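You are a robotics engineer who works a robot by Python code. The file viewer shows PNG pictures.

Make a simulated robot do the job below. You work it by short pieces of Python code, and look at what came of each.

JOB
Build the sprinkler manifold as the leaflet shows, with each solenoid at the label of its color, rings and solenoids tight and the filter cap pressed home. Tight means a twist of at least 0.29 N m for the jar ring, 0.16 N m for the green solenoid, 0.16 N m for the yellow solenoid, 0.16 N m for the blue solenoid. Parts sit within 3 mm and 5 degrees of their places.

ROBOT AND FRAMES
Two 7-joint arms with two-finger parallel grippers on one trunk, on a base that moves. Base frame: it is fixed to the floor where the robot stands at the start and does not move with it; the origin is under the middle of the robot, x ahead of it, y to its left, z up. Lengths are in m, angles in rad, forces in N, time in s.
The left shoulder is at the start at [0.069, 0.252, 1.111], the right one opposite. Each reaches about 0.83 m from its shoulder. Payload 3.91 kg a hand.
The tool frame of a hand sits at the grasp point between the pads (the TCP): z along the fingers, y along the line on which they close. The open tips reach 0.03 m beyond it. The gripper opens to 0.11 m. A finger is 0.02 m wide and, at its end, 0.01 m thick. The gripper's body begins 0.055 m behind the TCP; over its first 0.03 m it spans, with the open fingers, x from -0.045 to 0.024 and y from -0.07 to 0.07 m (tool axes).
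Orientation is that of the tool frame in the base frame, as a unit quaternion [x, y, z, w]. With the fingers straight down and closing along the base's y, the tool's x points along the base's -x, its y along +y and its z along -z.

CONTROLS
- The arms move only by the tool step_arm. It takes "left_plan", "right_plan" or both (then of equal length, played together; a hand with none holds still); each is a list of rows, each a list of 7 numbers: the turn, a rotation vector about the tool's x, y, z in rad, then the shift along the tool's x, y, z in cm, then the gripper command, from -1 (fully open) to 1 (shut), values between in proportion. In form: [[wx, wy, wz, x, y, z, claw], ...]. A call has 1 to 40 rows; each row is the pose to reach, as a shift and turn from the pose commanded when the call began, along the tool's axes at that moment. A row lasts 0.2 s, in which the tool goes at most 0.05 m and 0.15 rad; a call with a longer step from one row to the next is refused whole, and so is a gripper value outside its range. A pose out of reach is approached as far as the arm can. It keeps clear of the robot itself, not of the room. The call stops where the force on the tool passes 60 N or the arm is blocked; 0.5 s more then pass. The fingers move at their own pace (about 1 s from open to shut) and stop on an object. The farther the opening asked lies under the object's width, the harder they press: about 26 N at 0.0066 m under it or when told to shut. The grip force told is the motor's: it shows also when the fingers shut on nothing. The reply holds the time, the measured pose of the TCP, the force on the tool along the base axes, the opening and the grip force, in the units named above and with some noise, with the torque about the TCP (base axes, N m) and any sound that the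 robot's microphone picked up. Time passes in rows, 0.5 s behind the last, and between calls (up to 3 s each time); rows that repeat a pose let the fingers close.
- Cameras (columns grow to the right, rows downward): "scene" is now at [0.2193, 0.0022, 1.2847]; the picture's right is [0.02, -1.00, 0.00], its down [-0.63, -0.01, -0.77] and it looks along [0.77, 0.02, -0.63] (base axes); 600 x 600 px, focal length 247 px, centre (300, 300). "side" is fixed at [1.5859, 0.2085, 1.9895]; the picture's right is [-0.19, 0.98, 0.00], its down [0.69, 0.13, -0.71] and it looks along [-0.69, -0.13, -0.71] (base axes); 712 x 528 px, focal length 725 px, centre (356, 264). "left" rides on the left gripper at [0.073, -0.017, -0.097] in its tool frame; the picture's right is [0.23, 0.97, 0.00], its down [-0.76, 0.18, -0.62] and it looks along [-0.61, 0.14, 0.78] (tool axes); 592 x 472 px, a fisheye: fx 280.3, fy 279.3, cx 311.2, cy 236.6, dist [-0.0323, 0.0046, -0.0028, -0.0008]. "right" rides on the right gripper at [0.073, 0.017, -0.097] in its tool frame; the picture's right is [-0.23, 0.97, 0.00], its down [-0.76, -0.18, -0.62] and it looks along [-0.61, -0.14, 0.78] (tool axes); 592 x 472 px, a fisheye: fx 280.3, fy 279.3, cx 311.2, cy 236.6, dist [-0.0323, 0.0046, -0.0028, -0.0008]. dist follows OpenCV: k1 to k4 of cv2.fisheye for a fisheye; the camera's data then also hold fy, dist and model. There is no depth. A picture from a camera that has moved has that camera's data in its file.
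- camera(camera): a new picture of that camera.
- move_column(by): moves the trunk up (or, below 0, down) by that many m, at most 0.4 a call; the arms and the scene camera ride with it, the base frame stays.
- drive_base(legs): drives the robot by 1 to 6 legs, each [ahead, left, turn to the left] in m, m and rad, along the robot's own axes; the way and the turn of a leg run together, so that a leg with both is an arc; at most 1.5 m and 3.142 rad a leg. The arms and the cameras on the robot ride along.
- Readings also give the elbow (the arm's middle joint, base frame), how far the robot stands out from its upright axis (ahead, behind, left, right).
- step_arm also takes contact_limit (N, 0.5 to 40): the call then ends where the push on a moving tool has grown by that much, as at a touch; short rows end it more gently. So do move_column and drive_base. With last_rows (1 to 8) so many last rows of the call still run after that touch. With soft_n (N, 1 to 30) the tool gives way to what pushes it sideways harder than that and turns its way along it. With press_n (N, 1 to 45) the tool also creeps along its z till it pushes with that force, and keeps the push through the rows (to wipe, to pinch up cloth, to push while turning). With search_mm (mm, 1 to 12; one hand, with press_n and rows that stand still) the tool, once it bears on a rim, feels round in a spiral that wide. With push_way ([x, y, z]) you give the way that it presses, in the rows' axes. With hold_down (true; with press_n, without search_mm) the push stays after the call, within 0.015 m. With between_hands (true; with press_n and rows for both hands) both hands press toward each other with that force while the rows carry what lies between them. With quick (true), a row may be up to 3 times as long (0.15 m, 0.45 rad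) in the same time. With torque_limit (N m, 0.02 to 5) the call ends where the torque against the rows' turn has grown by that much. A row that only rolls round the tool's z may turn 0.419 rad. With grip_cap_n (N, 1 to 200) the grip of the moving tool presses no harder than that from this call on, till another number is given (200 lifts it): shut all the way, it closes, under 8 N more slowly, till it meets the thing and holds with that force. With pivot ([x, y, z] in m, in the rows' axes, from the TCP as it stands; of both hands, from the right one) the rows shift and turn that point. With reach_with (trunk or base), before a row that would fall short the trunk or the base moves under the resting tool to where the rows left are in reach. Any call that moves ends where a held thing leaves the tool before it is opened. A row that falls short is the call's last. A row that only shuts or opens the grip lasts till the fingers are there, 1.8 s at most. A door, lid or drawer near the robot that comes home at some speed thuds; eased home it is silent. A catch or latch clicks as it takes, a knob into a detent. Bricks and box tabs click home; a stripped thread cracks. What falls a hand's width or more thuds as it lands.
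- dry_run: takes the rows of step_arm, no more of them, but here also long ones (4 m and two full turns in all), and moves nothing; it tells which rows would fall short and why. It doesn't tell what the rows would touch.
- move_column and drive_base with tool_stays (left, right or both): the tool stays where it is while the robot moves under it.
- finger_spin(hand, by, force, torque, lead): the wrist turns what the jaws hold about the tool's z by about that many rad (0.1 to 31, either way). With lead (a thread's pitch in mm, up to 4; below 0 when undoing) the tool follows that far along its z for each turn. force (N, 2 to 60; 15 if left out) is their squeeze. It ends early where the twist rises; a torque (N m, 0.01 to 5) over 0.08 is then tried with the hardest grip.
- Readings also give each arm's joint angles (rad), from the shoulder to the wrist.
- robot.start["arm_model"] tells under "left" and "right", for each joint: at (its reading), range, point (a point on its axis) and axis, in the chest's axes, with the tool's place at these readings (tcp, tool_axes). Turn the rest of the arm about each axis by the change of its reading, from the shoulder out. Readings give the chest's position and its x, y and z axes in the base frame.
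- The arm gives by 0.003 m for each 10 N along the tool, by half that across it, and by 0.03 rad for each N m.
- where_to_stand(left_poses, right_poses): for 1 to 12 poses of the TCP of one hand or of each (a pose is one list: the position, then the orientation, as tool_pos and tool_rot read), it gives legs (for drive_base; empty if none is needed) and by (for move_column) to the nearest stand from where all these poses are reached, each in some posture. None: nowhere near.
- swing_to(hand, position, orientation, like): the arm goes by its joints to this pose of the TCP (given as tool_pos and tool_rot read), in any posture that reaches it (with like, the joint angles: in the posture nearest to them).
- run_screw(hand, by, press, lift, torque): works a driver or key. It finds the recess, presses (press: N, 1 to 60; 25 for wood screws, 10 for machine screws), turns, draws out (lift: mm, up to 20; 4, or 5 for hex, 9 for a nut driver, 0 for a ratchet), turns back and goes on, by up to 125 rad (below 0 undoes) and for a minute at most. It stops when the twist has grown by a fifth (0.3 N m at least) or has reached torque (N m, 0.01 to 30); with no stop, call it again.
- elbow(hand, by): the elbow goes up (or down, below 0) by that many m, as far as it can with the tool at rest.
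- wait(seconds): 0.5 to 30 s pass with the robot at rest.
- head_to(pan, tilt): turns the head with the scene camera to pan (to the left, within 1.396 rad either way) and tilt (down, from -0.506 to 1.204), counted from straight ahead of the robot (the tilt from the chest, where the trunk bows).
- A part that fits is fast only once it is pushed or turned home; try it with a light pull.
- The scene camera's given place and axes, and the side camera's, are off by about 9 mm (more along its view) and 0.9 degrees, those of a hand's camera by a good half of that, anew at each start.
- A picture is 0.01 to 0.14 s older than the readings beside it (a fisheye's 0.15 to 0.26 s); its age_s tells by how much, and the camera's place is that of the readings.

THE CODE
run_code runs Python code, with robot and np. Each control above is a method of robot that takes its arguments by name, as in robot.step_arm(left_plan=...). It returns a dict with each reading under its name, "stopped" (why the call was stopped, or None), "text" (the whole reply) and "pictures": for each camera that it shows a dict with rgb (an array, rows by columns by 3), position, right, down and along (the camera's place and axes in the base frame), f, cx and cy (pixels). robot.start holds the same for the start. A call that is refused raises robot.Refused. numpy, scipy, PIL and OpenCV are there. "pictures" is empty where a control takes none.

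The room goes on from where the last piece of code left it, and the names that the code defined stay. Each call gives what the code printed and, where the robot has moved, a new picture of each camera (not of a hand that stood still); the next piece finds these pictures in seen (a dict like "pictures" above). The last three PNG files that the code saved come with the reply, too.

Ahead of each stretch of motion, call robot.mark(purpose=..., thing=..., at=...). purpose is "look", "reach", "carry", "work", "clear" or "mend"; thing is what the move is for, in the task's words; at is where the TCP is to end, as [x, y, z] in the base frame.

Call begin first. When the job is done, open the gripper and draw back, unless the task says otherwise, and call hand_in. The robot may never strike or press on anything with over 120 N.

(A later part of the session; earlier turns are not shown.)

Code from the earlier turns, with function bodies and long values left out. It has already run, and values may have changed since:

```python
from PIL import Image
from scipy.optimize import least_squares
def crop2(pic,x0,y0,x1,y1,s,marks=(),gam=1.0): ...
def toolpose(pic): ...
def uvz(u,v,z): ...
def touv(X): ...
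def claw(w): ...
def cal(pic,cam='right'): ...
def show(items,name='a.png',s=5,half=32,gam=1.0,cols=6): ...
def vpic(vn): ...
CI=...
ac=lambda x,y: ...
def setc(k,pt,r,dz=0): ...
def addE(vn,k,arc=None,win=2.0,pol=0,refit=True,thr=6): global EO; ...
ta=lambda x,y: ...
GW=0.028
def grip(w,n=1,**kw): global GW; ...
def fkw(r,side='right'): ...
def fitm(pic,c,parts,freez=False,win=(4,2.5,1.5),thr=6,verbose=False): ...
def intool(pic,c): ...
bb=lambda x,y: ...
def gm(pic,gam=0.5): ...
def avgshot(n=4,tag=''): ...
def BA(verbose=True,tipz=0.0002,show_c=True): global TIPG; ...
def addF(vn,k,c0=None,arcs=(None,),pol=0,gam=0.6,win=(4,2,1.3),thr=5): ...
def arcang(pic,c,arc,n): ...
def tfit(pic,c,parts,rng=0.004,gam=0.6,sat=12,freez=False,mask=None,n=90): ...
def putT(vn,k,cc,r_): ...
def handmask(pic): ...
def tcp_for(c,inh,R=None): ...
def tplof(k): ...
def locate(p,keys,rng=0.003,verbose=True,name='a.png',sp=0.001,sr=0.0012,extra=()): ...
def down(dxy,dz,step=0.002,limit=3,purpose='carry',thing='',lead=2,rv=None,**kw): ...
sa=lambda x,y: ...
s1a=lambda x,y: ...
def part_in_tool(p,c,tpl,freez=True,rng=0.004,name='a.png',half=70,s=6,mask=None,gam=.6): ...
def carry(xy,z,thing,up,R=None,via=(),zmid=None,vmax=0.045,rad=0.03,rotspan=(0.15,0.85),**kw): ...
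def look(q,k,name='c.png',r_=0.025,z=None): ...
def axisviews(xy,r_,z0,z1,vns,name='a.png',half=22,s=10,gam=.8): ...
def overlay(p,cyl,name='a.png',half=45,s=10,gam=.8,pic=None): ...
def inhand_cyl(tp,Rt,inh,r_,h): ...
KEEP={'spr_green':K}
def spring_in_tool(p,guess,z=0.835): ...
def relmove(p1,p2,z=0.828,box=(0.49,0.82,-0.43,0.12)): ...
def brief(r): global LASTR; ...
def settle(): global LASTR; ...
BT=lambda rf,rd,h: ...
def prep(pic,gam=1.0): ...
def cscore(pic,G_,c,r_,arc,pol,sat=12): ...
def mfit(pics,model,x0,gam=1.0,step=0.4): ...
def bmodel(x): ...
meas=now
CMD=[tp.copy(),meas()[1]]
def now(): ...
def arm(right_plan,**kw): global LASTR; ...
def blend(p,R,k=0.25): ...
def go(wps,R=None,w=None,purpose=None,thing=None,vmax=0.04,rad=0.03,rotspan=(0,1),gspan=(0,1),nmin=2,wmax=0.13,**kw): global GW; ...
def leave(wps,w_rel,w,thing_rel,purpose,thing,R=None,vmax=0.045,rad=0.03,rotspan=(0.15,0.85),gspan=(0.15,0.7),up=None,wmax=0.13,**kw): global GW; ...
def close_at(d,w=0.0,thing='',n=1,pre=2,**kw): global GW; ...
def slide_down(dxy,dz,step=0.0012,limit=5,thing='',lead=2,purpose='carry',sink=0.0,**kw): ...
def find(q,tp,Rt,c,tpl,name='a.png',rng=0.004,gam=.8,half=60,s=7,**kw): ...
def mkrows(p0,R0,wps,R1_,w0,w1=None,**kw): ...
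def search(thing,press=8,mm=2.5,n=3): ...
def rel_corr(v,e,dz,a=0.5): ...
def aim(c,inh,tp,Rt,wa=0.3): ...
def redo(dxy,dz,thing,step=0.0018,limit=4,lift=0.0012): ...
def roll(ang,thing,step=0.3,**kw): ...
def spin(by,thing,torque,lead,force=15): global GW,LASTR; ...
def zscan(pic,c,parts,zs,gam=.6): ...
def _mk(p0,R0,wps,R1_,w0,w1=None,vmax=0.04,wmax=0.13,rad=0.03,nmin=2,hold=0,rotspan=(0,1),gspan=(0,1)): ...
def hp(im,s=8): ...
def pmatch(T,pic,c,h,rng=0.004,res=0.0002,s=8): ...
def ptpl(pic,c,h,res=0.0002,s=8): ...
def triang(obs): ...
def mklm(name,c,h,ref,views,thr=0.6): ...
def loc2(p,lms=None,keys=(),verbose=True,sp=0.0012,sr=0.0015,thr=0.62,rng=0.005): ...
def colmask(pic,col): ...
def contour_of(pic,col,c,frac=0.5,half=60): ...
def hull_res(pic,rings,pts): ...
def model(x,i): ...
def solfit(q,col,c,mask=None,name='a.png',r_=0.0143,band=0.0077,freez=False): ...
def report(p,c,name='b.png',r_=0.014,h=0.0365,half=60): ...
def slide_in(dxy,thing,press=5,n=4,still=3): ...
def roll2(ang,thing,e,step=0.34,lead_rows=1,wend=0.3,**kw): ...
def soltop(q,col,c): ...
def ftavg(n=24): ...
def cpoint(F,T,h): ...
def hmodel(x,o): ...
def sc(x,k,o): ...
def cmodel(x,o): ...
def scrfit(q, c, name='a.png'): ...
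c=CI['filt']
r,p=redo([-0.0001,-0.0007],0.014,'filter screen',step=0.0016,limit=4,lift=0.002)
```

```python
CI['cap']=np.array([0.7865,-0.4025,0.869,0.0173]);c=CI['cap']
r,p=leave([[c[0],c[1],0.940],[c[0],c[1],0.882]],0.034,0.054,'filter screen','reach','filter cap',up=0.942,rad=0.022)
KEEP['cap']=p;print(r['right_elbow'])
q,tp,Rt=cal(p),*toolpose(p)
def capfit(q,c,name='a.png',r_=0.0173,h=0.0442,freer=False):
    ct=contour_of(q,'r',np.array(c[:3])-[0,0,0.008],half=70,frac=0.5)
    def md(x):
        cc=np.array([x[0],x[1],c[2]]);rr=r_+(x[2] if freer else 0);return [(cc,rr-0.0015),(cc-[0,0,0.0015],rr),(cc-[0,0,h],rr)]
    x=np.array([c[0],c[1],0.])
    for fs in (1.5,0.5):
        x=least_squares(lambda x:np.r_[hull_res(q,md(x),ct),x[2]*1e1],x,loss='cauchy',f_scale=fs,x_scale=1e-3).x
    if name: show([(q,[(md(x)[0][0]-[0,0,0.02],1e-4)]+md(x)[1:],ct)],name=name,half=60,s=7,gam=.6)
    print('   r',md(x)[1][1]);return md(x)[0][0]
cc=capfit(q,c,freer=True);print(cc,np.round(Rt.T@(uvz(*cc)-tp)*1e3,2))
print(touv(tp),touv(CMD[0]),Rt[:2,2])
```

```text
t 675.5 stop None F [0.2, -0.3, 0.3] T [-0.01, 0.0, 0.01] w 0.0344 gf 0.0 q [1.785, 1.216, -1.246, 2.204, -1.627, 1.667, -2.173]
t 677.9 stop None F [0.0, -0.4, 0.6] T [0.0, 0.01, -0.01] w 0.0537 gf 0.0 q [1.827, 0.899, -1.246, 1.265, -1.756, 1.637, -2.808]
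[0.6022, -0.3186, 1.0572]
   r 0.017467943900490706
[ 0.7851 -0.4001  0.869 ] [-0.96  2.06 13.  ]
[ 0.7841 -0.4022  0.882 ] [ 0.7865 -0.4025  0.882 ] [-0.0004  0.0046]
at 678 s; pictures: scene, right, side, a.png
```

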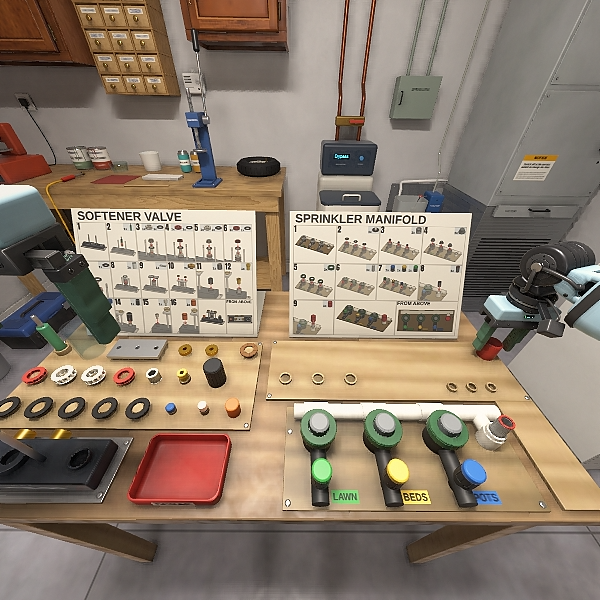

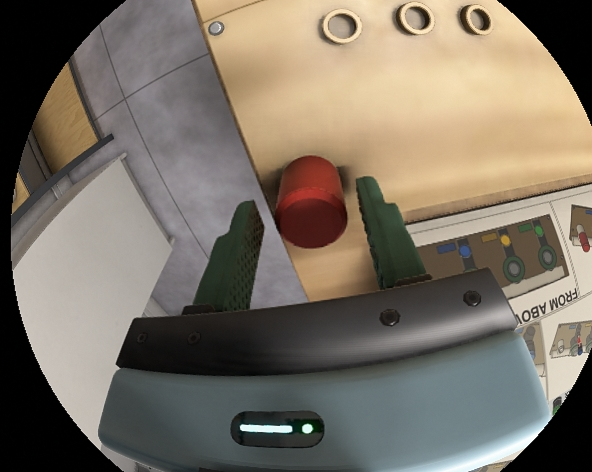

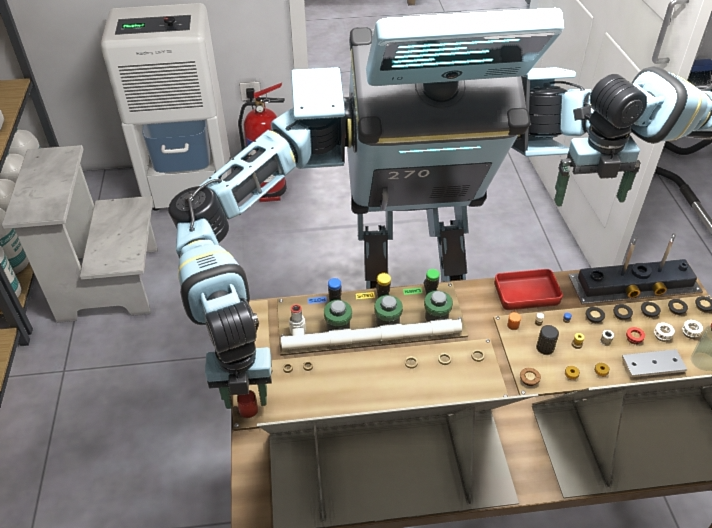

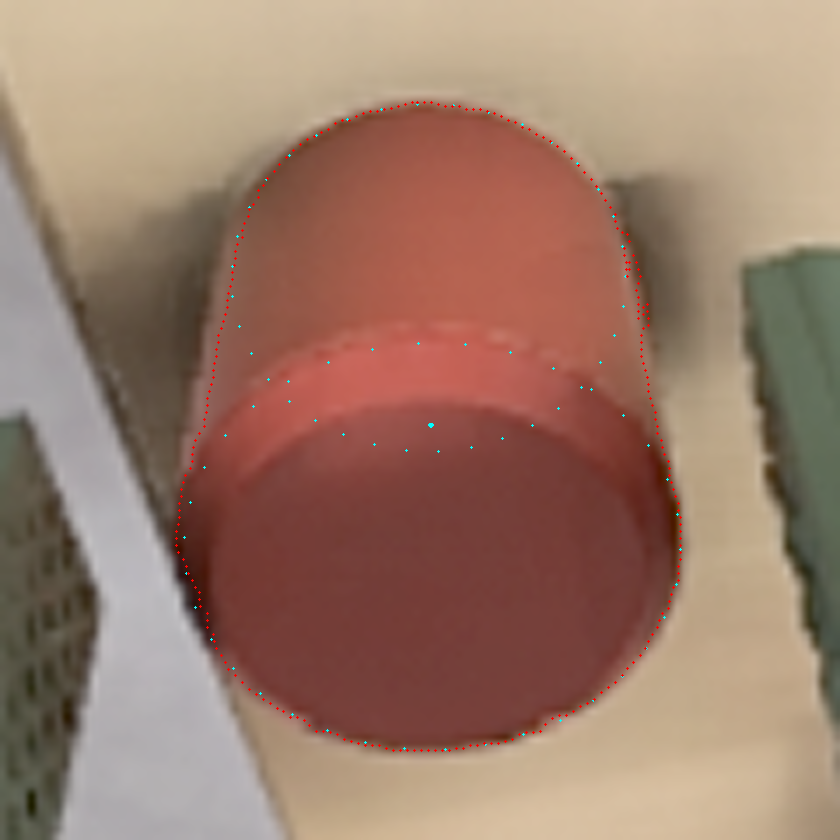

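```python
r,G=close_at([0.0,0.0020,0.0005],0.0,'filter cap',pre=1,grip_cap_n=200)
KEEP['capG']=G
q,tp,Rt=cal(G),*toolpose(G)
cc=capfit(q,c,r_=0.0176);vv=Rt.T@(uvz(*cc)-tp);print(cc,np.round(vv*1e3,2),np.round(Rt.T@(uvz(*(cc-[0,0,0.0442]))-tp)*1e3,2))
print(touv(tp),touv(CMD[0]),Rt[:2,2])
```

```text
t 679.1 stop None F [-0.2, 0.2, -0.9] T [-0.01, -0.01, 0.03] w 0.0352 gf 26.7 q [1.827, 0.897, -1.244, 1.271, -1.756, 1.637, -2.8]
   r 0.0176
[ 0.7843 -0.4001  0.869 ] [-0.82 -0.37 12.98] [-0.72 -0.58 57.18]
[ 0.7835 -0.3998  0.882 ] [ 0.7865 -0.4005  0.8815] [0.0008 0.0054]
at 679 s; pictures: scene, right, side, a.png
```

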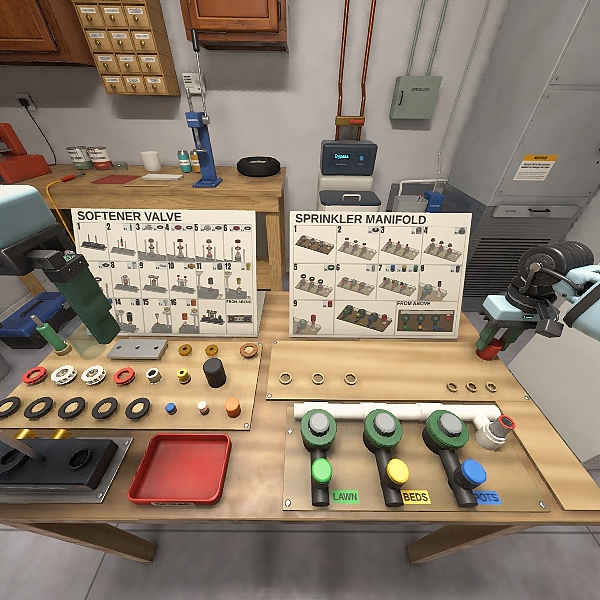

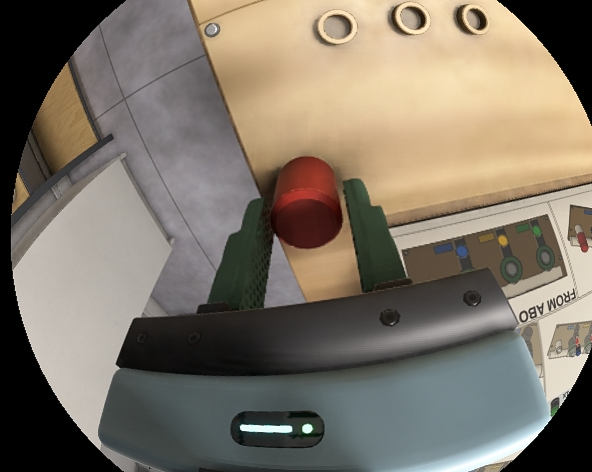

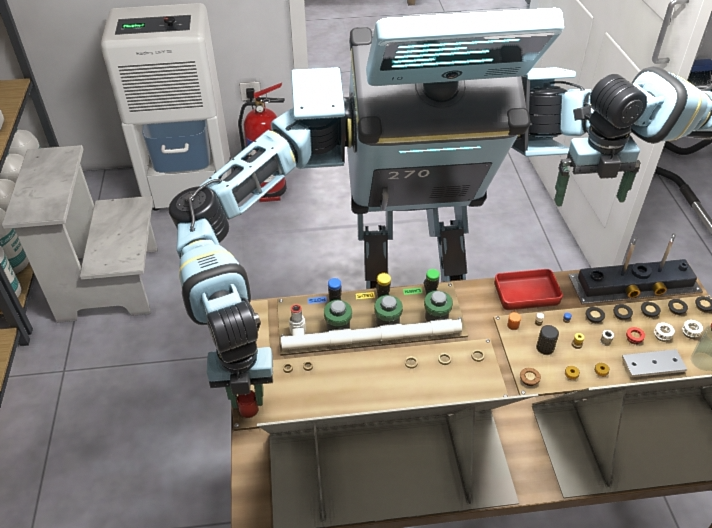

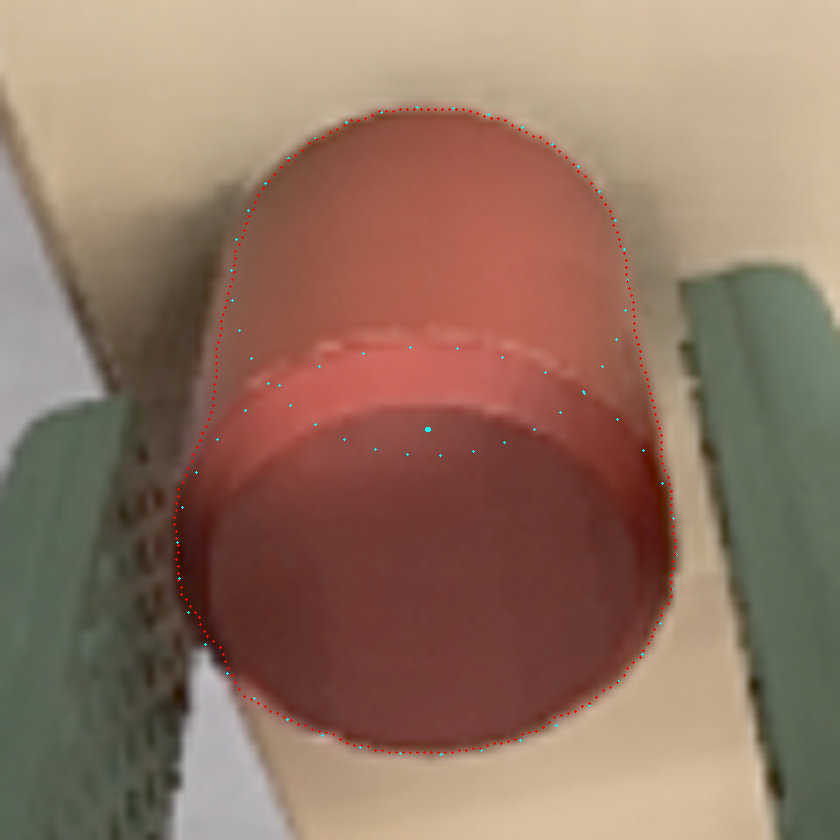

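```python
inh=np.array([-0.0007,-0.0006,0.0570])
c=CI['filt'];xy=tcp_for(c,inh)+[0.0002,0.0000]
r,p=carry(xy,0.8995+inh[2],'filter cap',up=0.985,rad=0.022)
KEEP['cap_filt']=p
q,tp,Rt=report(p,c,r_=0.0176,h=0.0442,half=68)
b=touv(tp+Rt@(inh-[0,0,0.0442]));cc=capfit(q,b,r_=0.0176,name='a.png');print(np.round(Rt.T@(uvz(*cc)-tp)*1e3,2),np.round(Rt.T@(uvz(*(cc-[0,0,0.0442]))-tp)*1e3,2))
```

```text
t 681.7 stop None F [-0.7, 0.4, -0.3] T [0.0, -0.01, 0.01] w 0.0353 gf 26.6 q [1.862, 1.201, -1.168, 2.192, -1.522, 1.777, -2.161]
  loc2: tool shift mm [ 1.58  0.87 -1.56] rot [-0.3  0.1  0.4] [('BEDS', 0.95, [-0.0, 0.0]), ('POTS', 0.96, [-0.1, 0.1]), ('scr2', 0.62, [0.1, -0.1])]
[ 0.5985 -0.3003  0.9556] [ 0.5967 -0.3006  0.9565] bottom-target [ 2.05  0.31 36.97] cmd [ 0.2  0.  37.9] tilt [0.0006 0.0003]
   r 0.0176
[-0.77 -0.4  12.8 ] [-0.74 -0.41 57.  ]
at 682 s; pictures: scene, right, side, b.png, a.png
```

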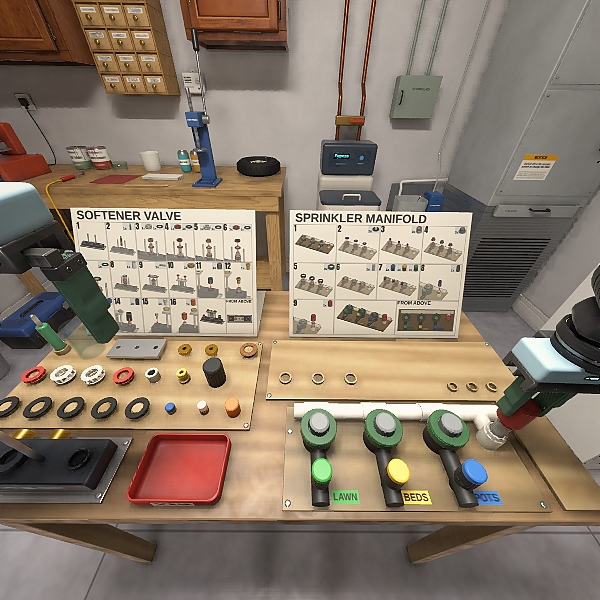

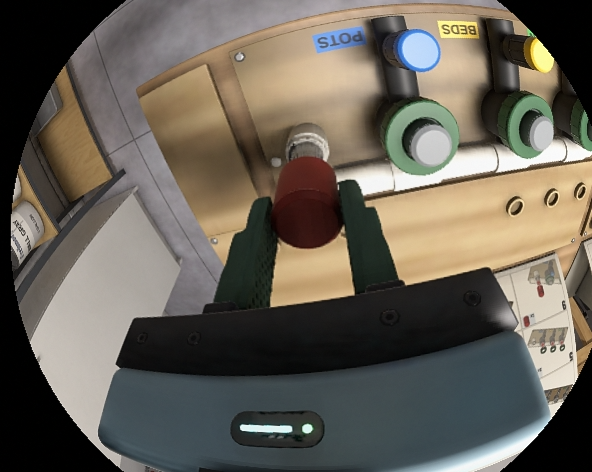

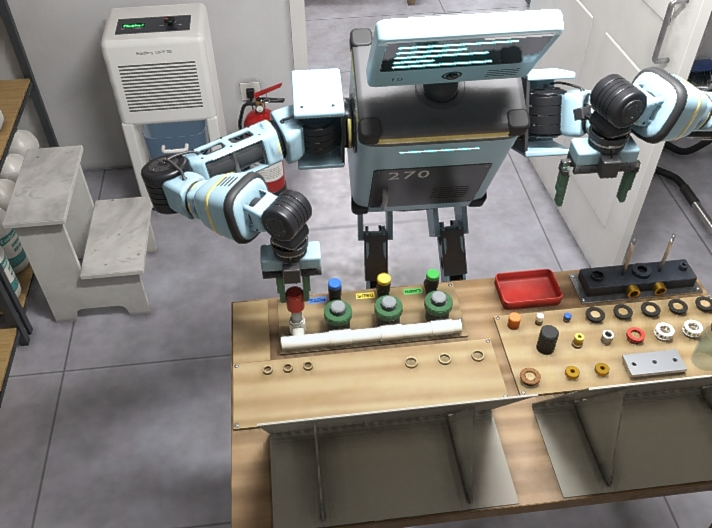

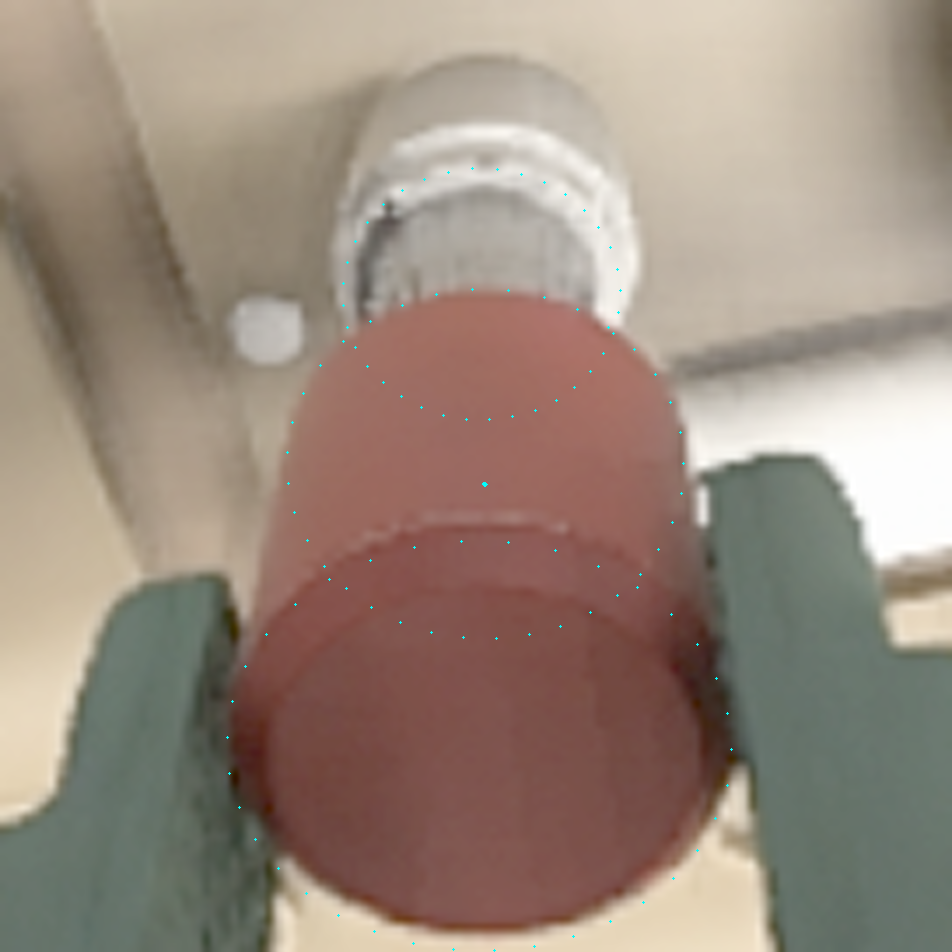

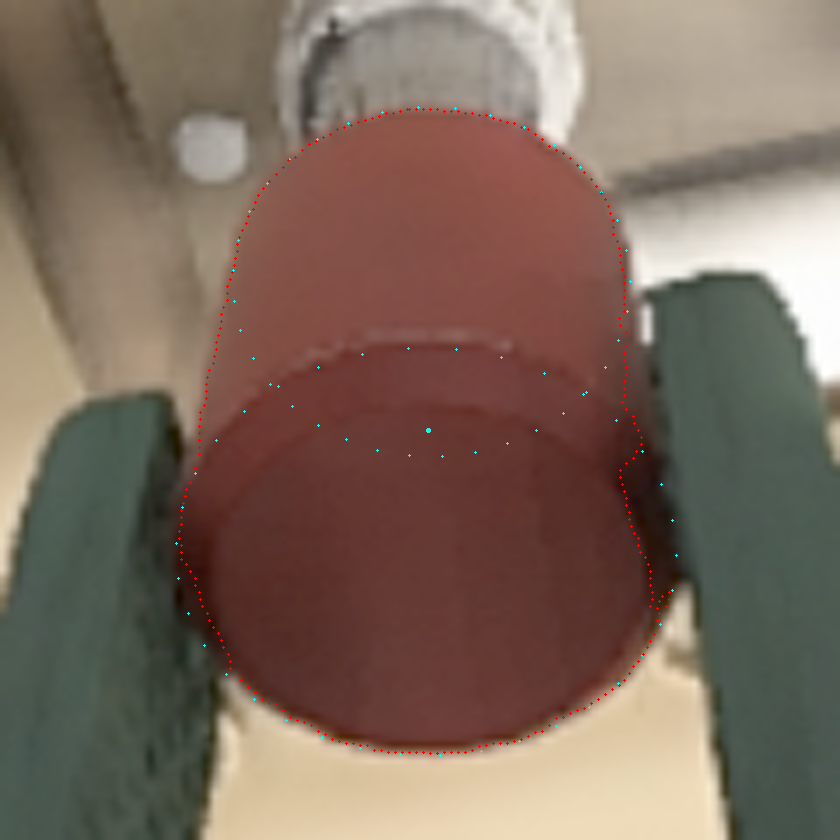

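```python
inh=np.array([-0.00075,-0.0005,0.0570])
r,p=slide_down([-0.0002,0.0001],0.0325,step=0.003,limit=3,thing='filter cap',lead=1,sink=0.003)
q,tp,Rt=report(p,c,r_=0.0176,h=0.0442,half=68)
```

```text
t 684.7 stop None F [-0.4, 0.0, 0.0] T [0.0, 0.01, -0.04] w 0.0353 gf 25.8 q [1.789, 1.215, -1.201, 2.21, -1.599, 1.707, -2.168]
  loc2: tool shift mm [1.27 0.28 1.25] rot [-0.1  0.4  0. ] [('BEDS', 0.95, [0.1, -0.1]), ('POTS', 0.97, [-0.0, 0.1])]
[ 0.5977 -0.3     0.9243] [ 0.5965 -0.3005  0.924 ] bottom-target [1.34 0.63 5.69] cmd [0.05 0.2  5.4 ] tilt [ 0.0007 -0.0001]
at 685 s; pictures: scene, right, side, b.png
```

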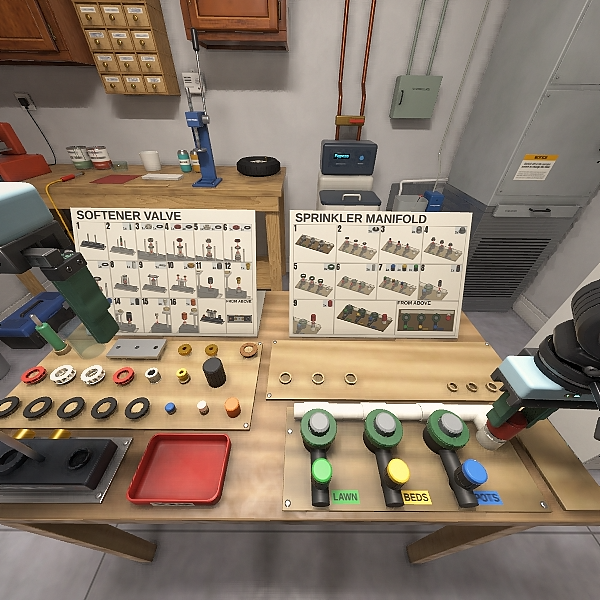

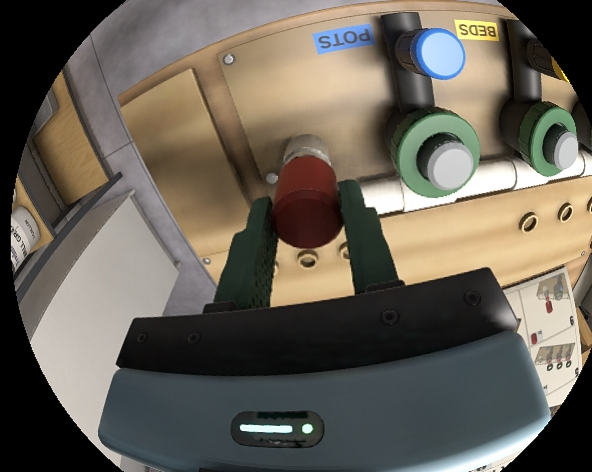

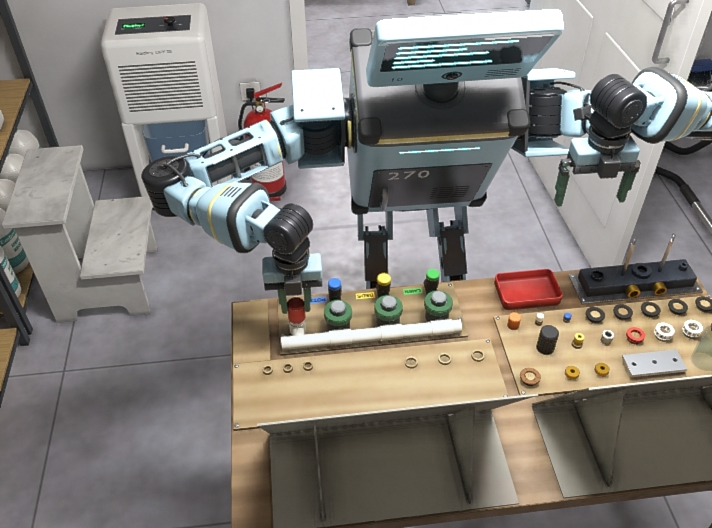

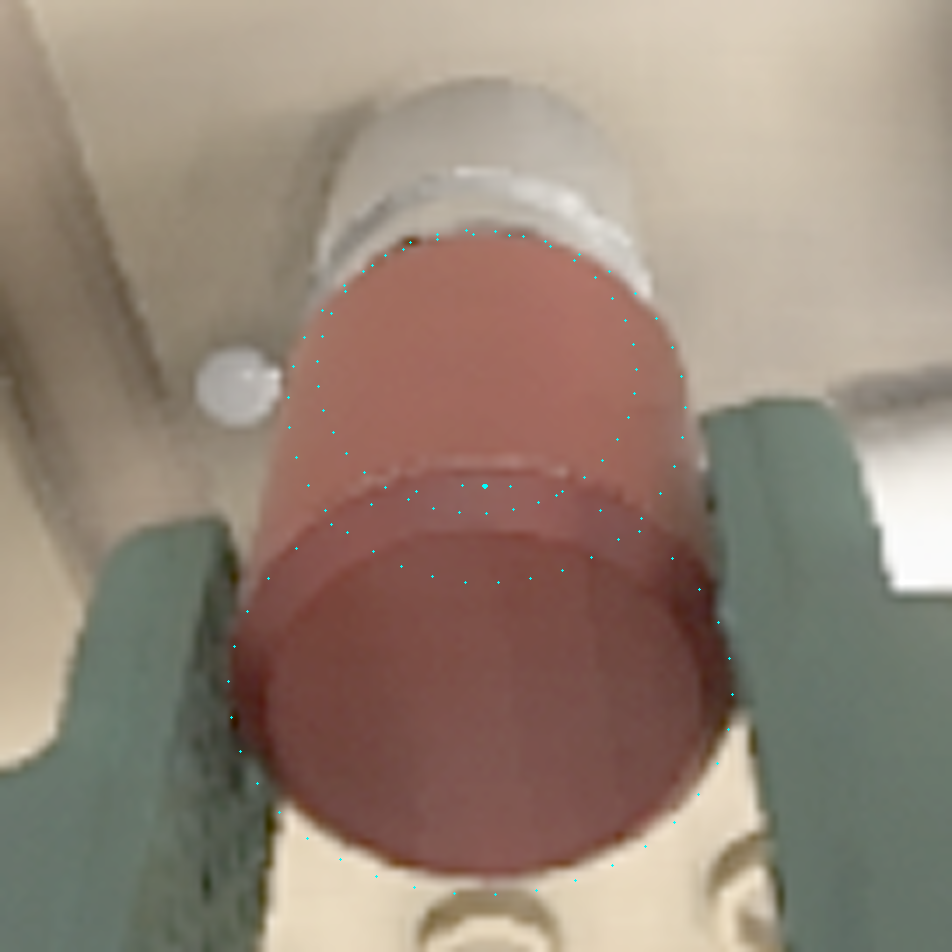

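```python
r,p=slide_down([-0.0009,-0.0004],0.017,step=0.0015,limit=6,thing='filter cap',lead=2,sink=0.002)
q,tp,Rt=report(p,c,r_=0.0176,h=0.0442,half=68)
```

```text
t 687.7 stop stopped in row 12 (right hand): the force on the tool changed by as mu F [-0.2, 0.5, 0.5] T [0.0, -0.02, -0.02] w 0.0353 gf 25.7 q [1.761, 1.22, -1.211, 2.213, -1.627, 1.681, -2.171]
  loc2: tool shift mm [ 0.93 -0.   -1.  ] rot [-0.2 -0.   0.4] [('BEDS', 0.95, [0.0, 0.0]), ('POTS', 0.98, [-0.1, 0.1]), ('scr2', 0.63, [0.1, -0.1])]
[ 0.5962 -0.3006  0.9095] [ 0.5956 -0.3009  0.9108] bottom-target [-0.26  0.04 -9.06] cmd [-0.85 -0.2  -7.83] tilt [ 0.0007 -0.0002]
at 688 s; pictures: scene, right, side, b.png
```

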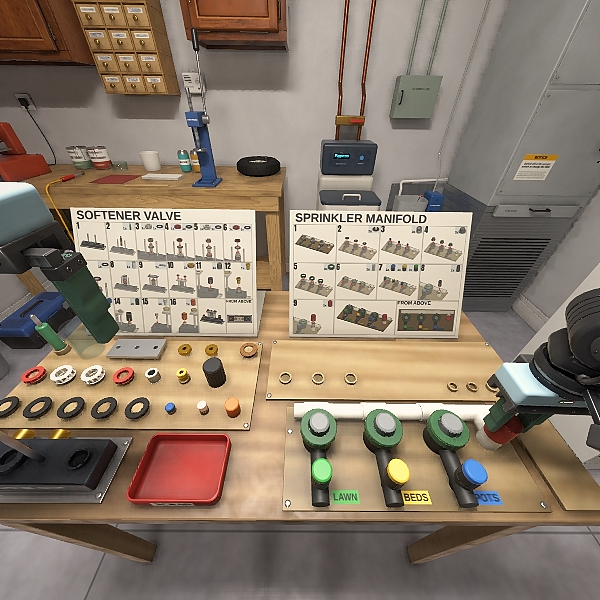

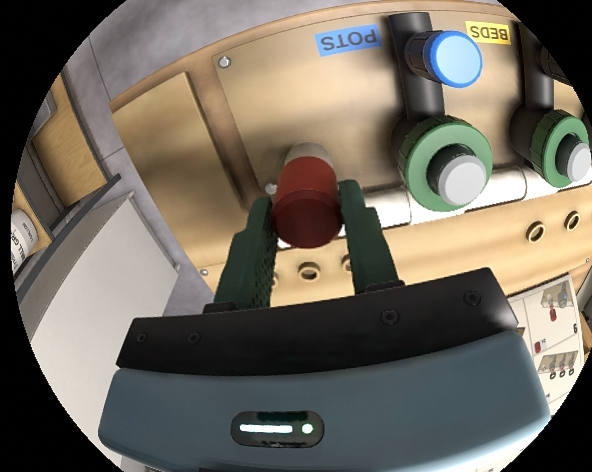

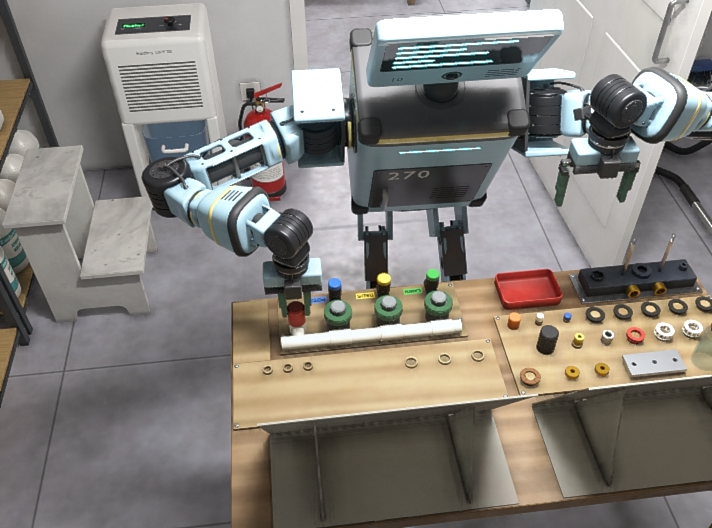

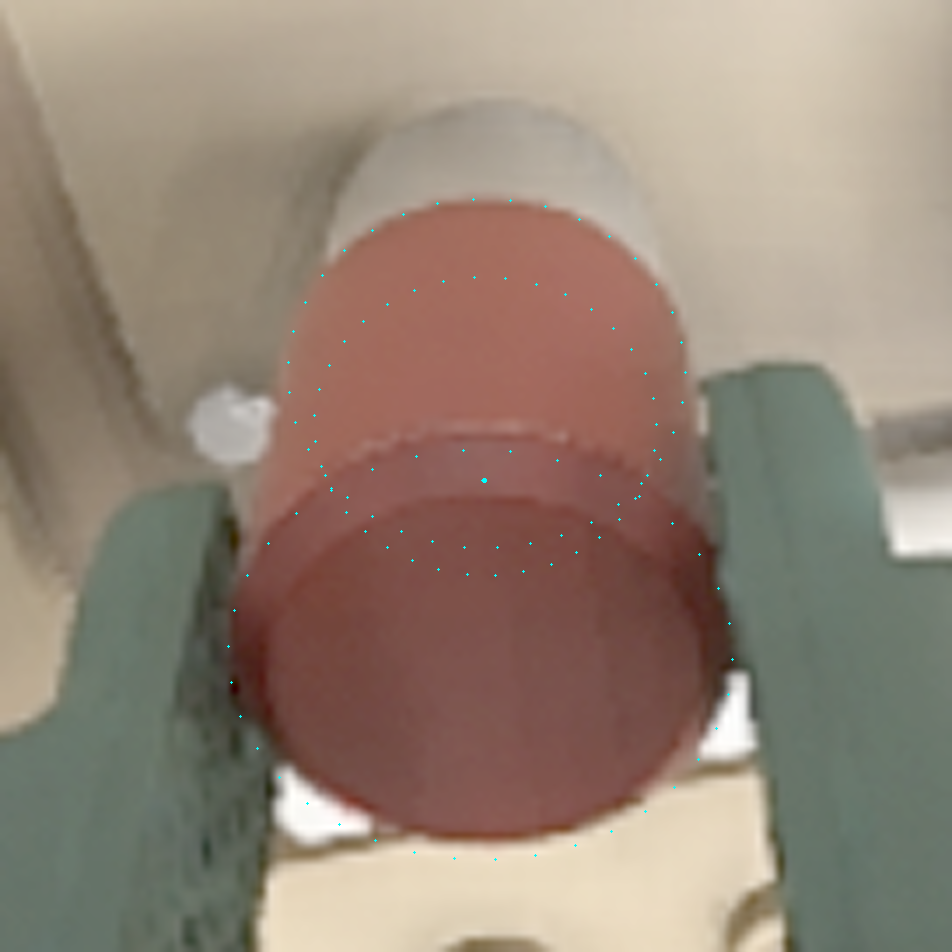

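```python
p0,R0=meas();robot.mark(purpose='work',thing='filter cap',at=[float(x) for x in p0-[0,0,0.002]])
r=arm([[0,0,0,0,0,0,claw(GW)]]*7,press_n=25);brief(r);print(r['text'])
p=avgshot();KEEP['cap_press']=p
q,tp,Rt=report(p,c,r_=0.0176,h=0.0442,half=68)
```

```text
t 689.3 stop None F [-1.7, -1.8, 21.6] T [-0.05, 0.02, -0.06] w 0.0353 gf 25.3 q [1.749, 1.22, -1.211, 2.211, -1.641, 1.67, -2.173]
    ['heard: snap']
t: 689.3
left_tool_pos: [0.4599, 0.4192, 1.1326]
left_tool_rot: [-0.145, 0.989, -0.001, 0.001]
left_ft_force: [-0.1, -0.5, -0.2]
left_mean force: [-0.01, -0.01, -0.04]
left_torque: [0.05, -0.01, -0.01]
left_grip_width: 0.1099
left_gripper_force: 0.0
left_joint angles: [2.539, 0.977, -1.365, 2.096, -1.03, 1.922, -1.897]
left_elbow: [0.2795, 0.6358, 1.2005]
right_tool_pos: [0.6566, -0.1192, 0.9068]
right_tool_rot: [-0.144, 0.99, 0.0, 0.004]
right_ft_force: [-1.7, -1.8, 21.6]
right_mean force: [-1.23, -1.84, 18.97]
right_torque: [-0.05, 0.02, -0.06]
right_grip_width: 0.0353
right_gripper_force: 25.3
right_joint angles: [1.749, 1.22, -1.211, 2.211, -1.641, 1.67, -2.173]
right_elbow: [0.5354, -0.401, 1.0668]
right joints allow a turn about the tool's z of: [5.061, -0.698]
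trunk travel left (down, up): [-0.368, 0.146]
robot x, y, heading: [0.177, 0.0753, 0.29]
stands out: [0.455, 0.302, 0.581, 0.626]
chest position: [0.2267, 0.0875, 1.1134]
chest axes: [[0.8346, 0.2492, -0.4913], [-0.2865, 0.9581, -0.0006], [0.4706, 0.1413, 0.871]]
head pan, tilt: [0.023, 0.688]
heard: snap
  loc2: tool shift mm [ 0.93 -0.25 -0.83] rot [-0.2 -0.1 -0. ] [('BEDS', 0.95, [-0.1, 0.0]), ('POTS', 0.98, [0.0, 0.0])]
[ 0.5961 -0.3008  0.9069] [ 0.595  -0.3018  0.9071] bottom-target [  0.07  -0.18 -11.74] cmd [ -1.06  -1.12 -11.48] tilt [0.0079 0.0009]
at 689 s; pictures: scene, right, side, b.png
```

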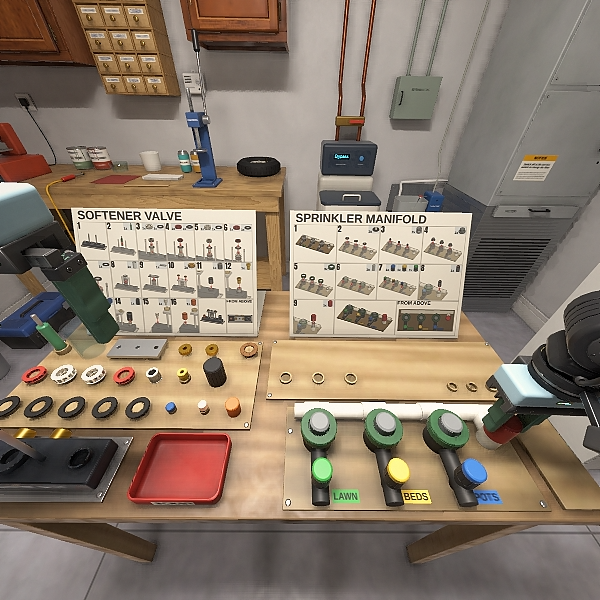

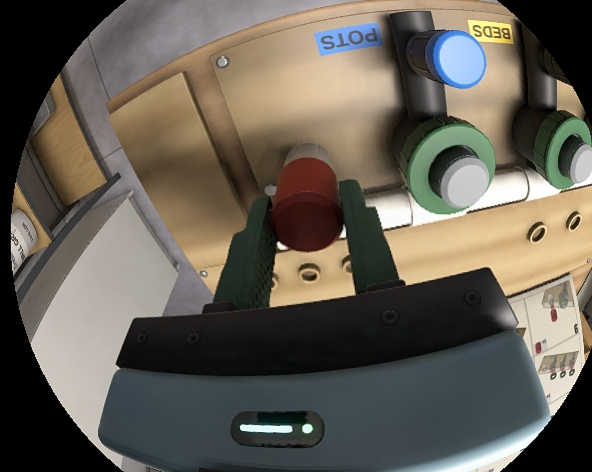

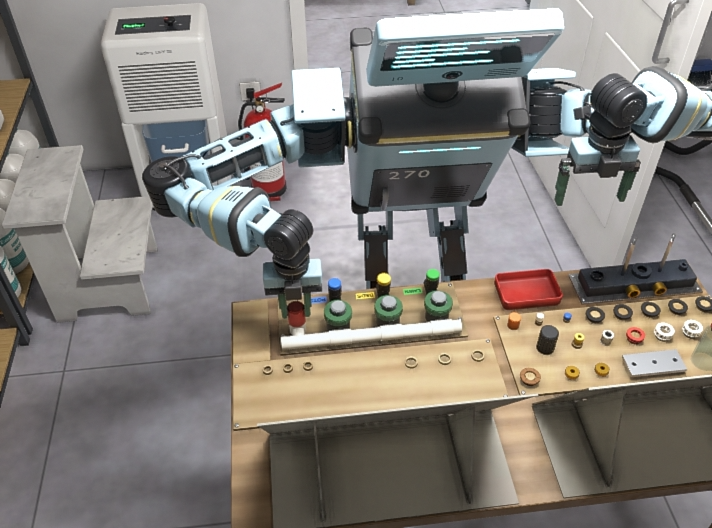

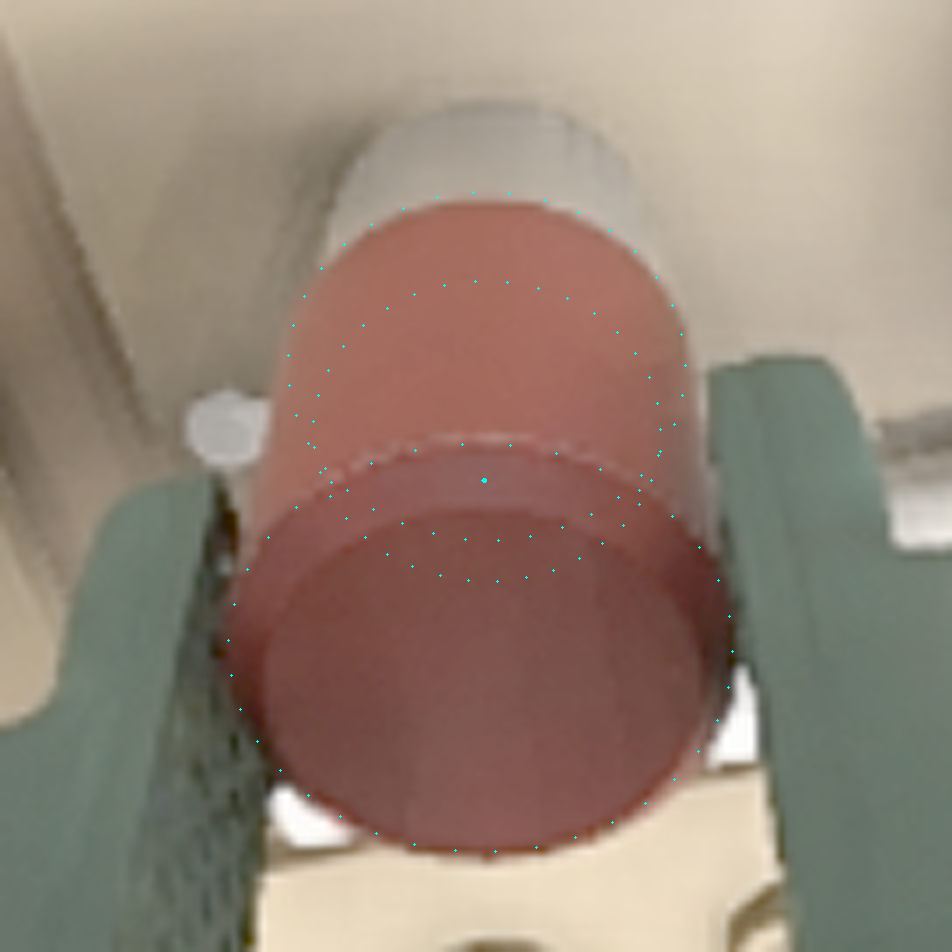

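```python
r,p=settle();print(r['right_mean force'],r['right_ft_force'],touv(np.array(r['right_tool_pos'])))
```

```text
[-1.2, -2.37, 21.8] [-0.9, -2.0, 22.7] [ 0.5947 -0.3028  0.9068]
at 690 s; pictures: scene, side
```

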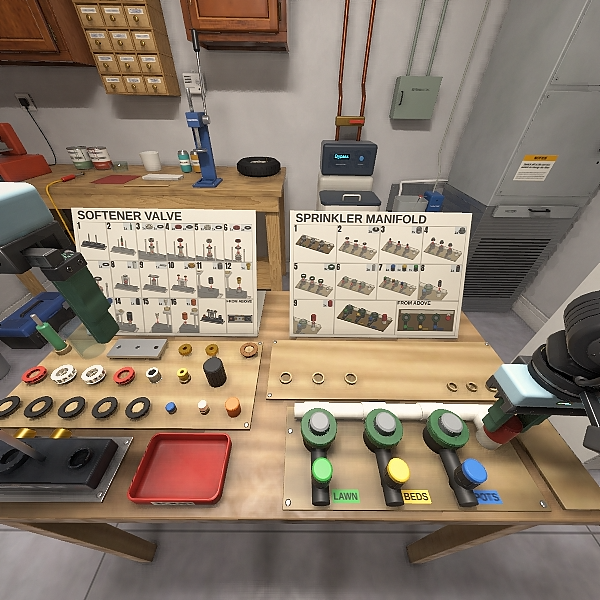

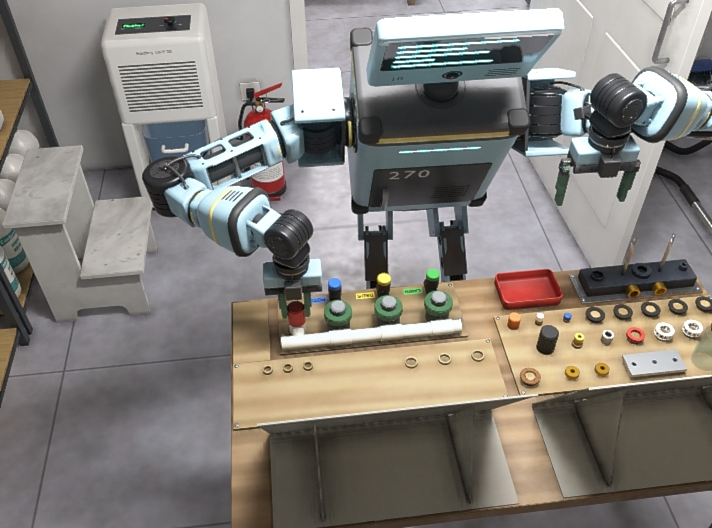

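```python
p0,R0=meas();robot.mark(purpose='work',thing='filter cap',at=[float(x) for x in p0+[0,0,0.002]])
r=arm([[0,0,0,0,0,0,claw(GW)]]*5,press_n=1.5);brief(r);print(r['right_mean force'],touv(meas()[0]))
if r['right_ft_force'][2]<4:
    r=arm([[0,0,0,0,0,-0.05*i,claw(GW)] for i in range(1,7)],contact_limit=3.5);brief(r);print(r['stopped'],touv(meas()[0]))
p=avgshot();q,tp,Rt=report(p,c,r_=0.0176,h=0.0442,half=68)
```

```text
t 691.0 stop None F [0.6, -0.2, 0.2] T [0.02, -0.2, -0.07] w 0.0353 gf 26.4 q [1.751, 1.218, -1.208, 2.213, -1.637, 1.674, -2.171]
[-0.43, -0.25, 5.44] [ 0.5958 -0.3017  0.9075]
t 692.4 stop stopped in row 4 (right hand): the force on the tool changed by as muc F [0.8, -2.3, -0.9] T [-0.04, -0.1, -0.03] w 0.0353 gf 26.2 q [1.751, 1.216, -1.208, 2.213, -1.639, 1.677, -2.169]
stopped in row 4 (right hand): the force on the tool changed by as much as was asked; the commanded pose now lies on the row's line, as far along as the tool got [ 0.5958 -0.3017  0.9075]
  loc2: tool shift mm [ 0.31  0.38 -0.4 ] rot [-0.1  0.2 -0.2] [('BEDS', 0.95, [-0.0, -0.1]), ('POTS', 0.97, [0.1, 0.1])]
[ 0.5966 -0.3006  0.9074] [ 0.5958 -0.3017  0.9075] bottom-target [  0.38  -0.04 -11.2 ] cmd [ -0.43  -0.99 -11.08] tilt [ 0.0054 -0.001 ]
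at 692 s; pictures: scene, side, b.png
```

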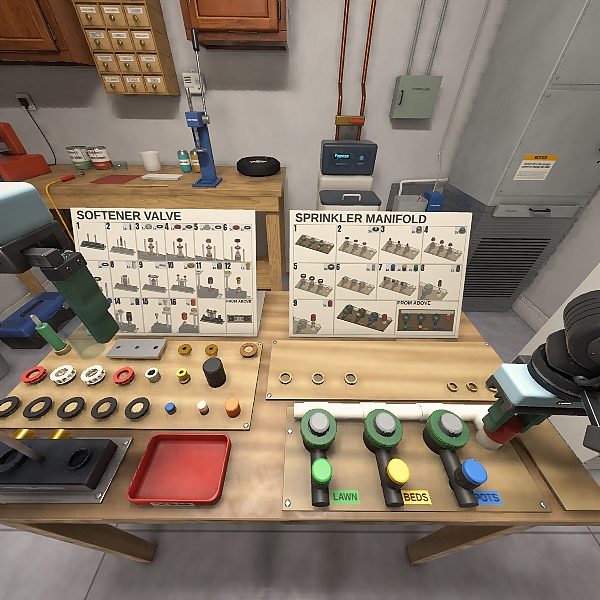

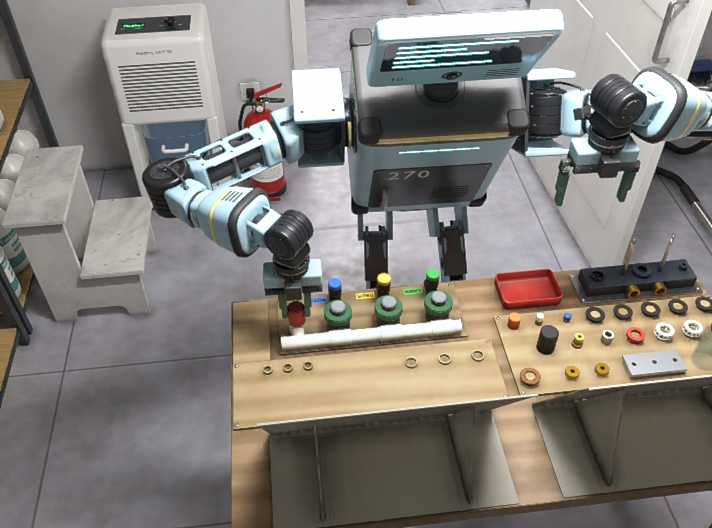

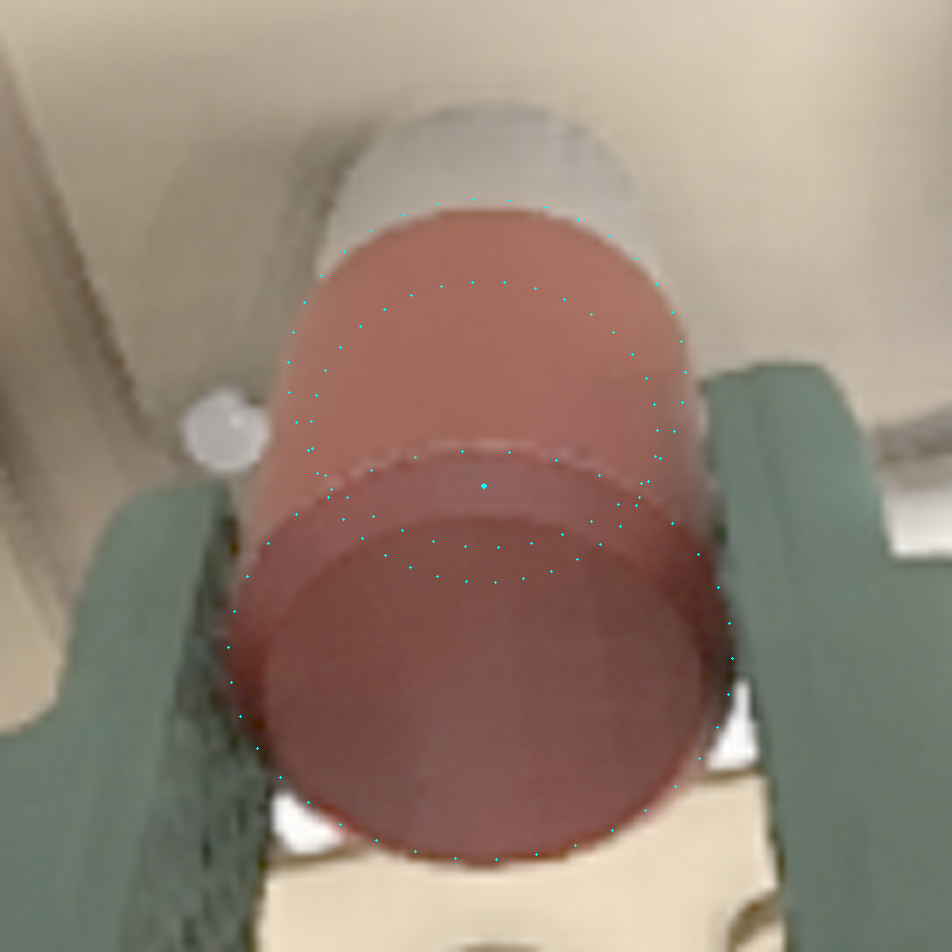

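```python
h=touv(now()[0])
r,p=leave([[h[0]+0.01,h[1],1.04]],0.054,0.08,'filter cap','clear','filter cap',up=0.97)
KEEP['end']=p
q,tp,Rt=loc2(p)
Image.fromarray(crop2(p,60,0,592,330,3,gam=.7)).save('a.png')
ps=[robot.camera(camera='scene')['pictures']['scene'] for i in range(8)];S=dict(ps[-1]);S['rgb']=np.mean([x['rgb'] for x in ps],0).round().astype(np.uint8)
Image.fromarray(crop2(S,260,325,580,530,5,gam=.8)).save('b.png')
ps=[robot.camera(camera='side')['pictures']['side'] for i in range(8)];S2=dict(ps[-1]);S2['rgb']=np.mean([x['rgb'] for x in ps],0).round().astype(np.uint8)
Image.fromarray(crop2(S2,225,255,505,430,5,gam=.8)).save('c.png')
```

```text
t 693.0 stop None F [0.0, -0.5, -0.7] T [0.01, 0.0, -0.02] w 0.0544 gf 0.0 q [1.751, 1.215, -1.208, 2.213, -1.639, 1.677, -2.166]
t 694.4 stop None F [0.0, -0.1, -0.1] T [0.0, 0.01, -0.01] w 0.0797 gf 0.1 q [2.101, 1.136, -1.169, 2.089, -1.347, 1.929, -2.143]
  loc2: tool shift mm [ 2.35 -0.23 -1.17] rot [-0.7 -0.2  0.3] [('LAWN', 0.69, [-0.0, 0.1]), ('BEDS', 0.9, [-0.0, 0.0]), ('POTS', 0.94, [0.0, 0.0])]
at 695 s; pictures: scene, right, side, a.png, b.png, c.png
```

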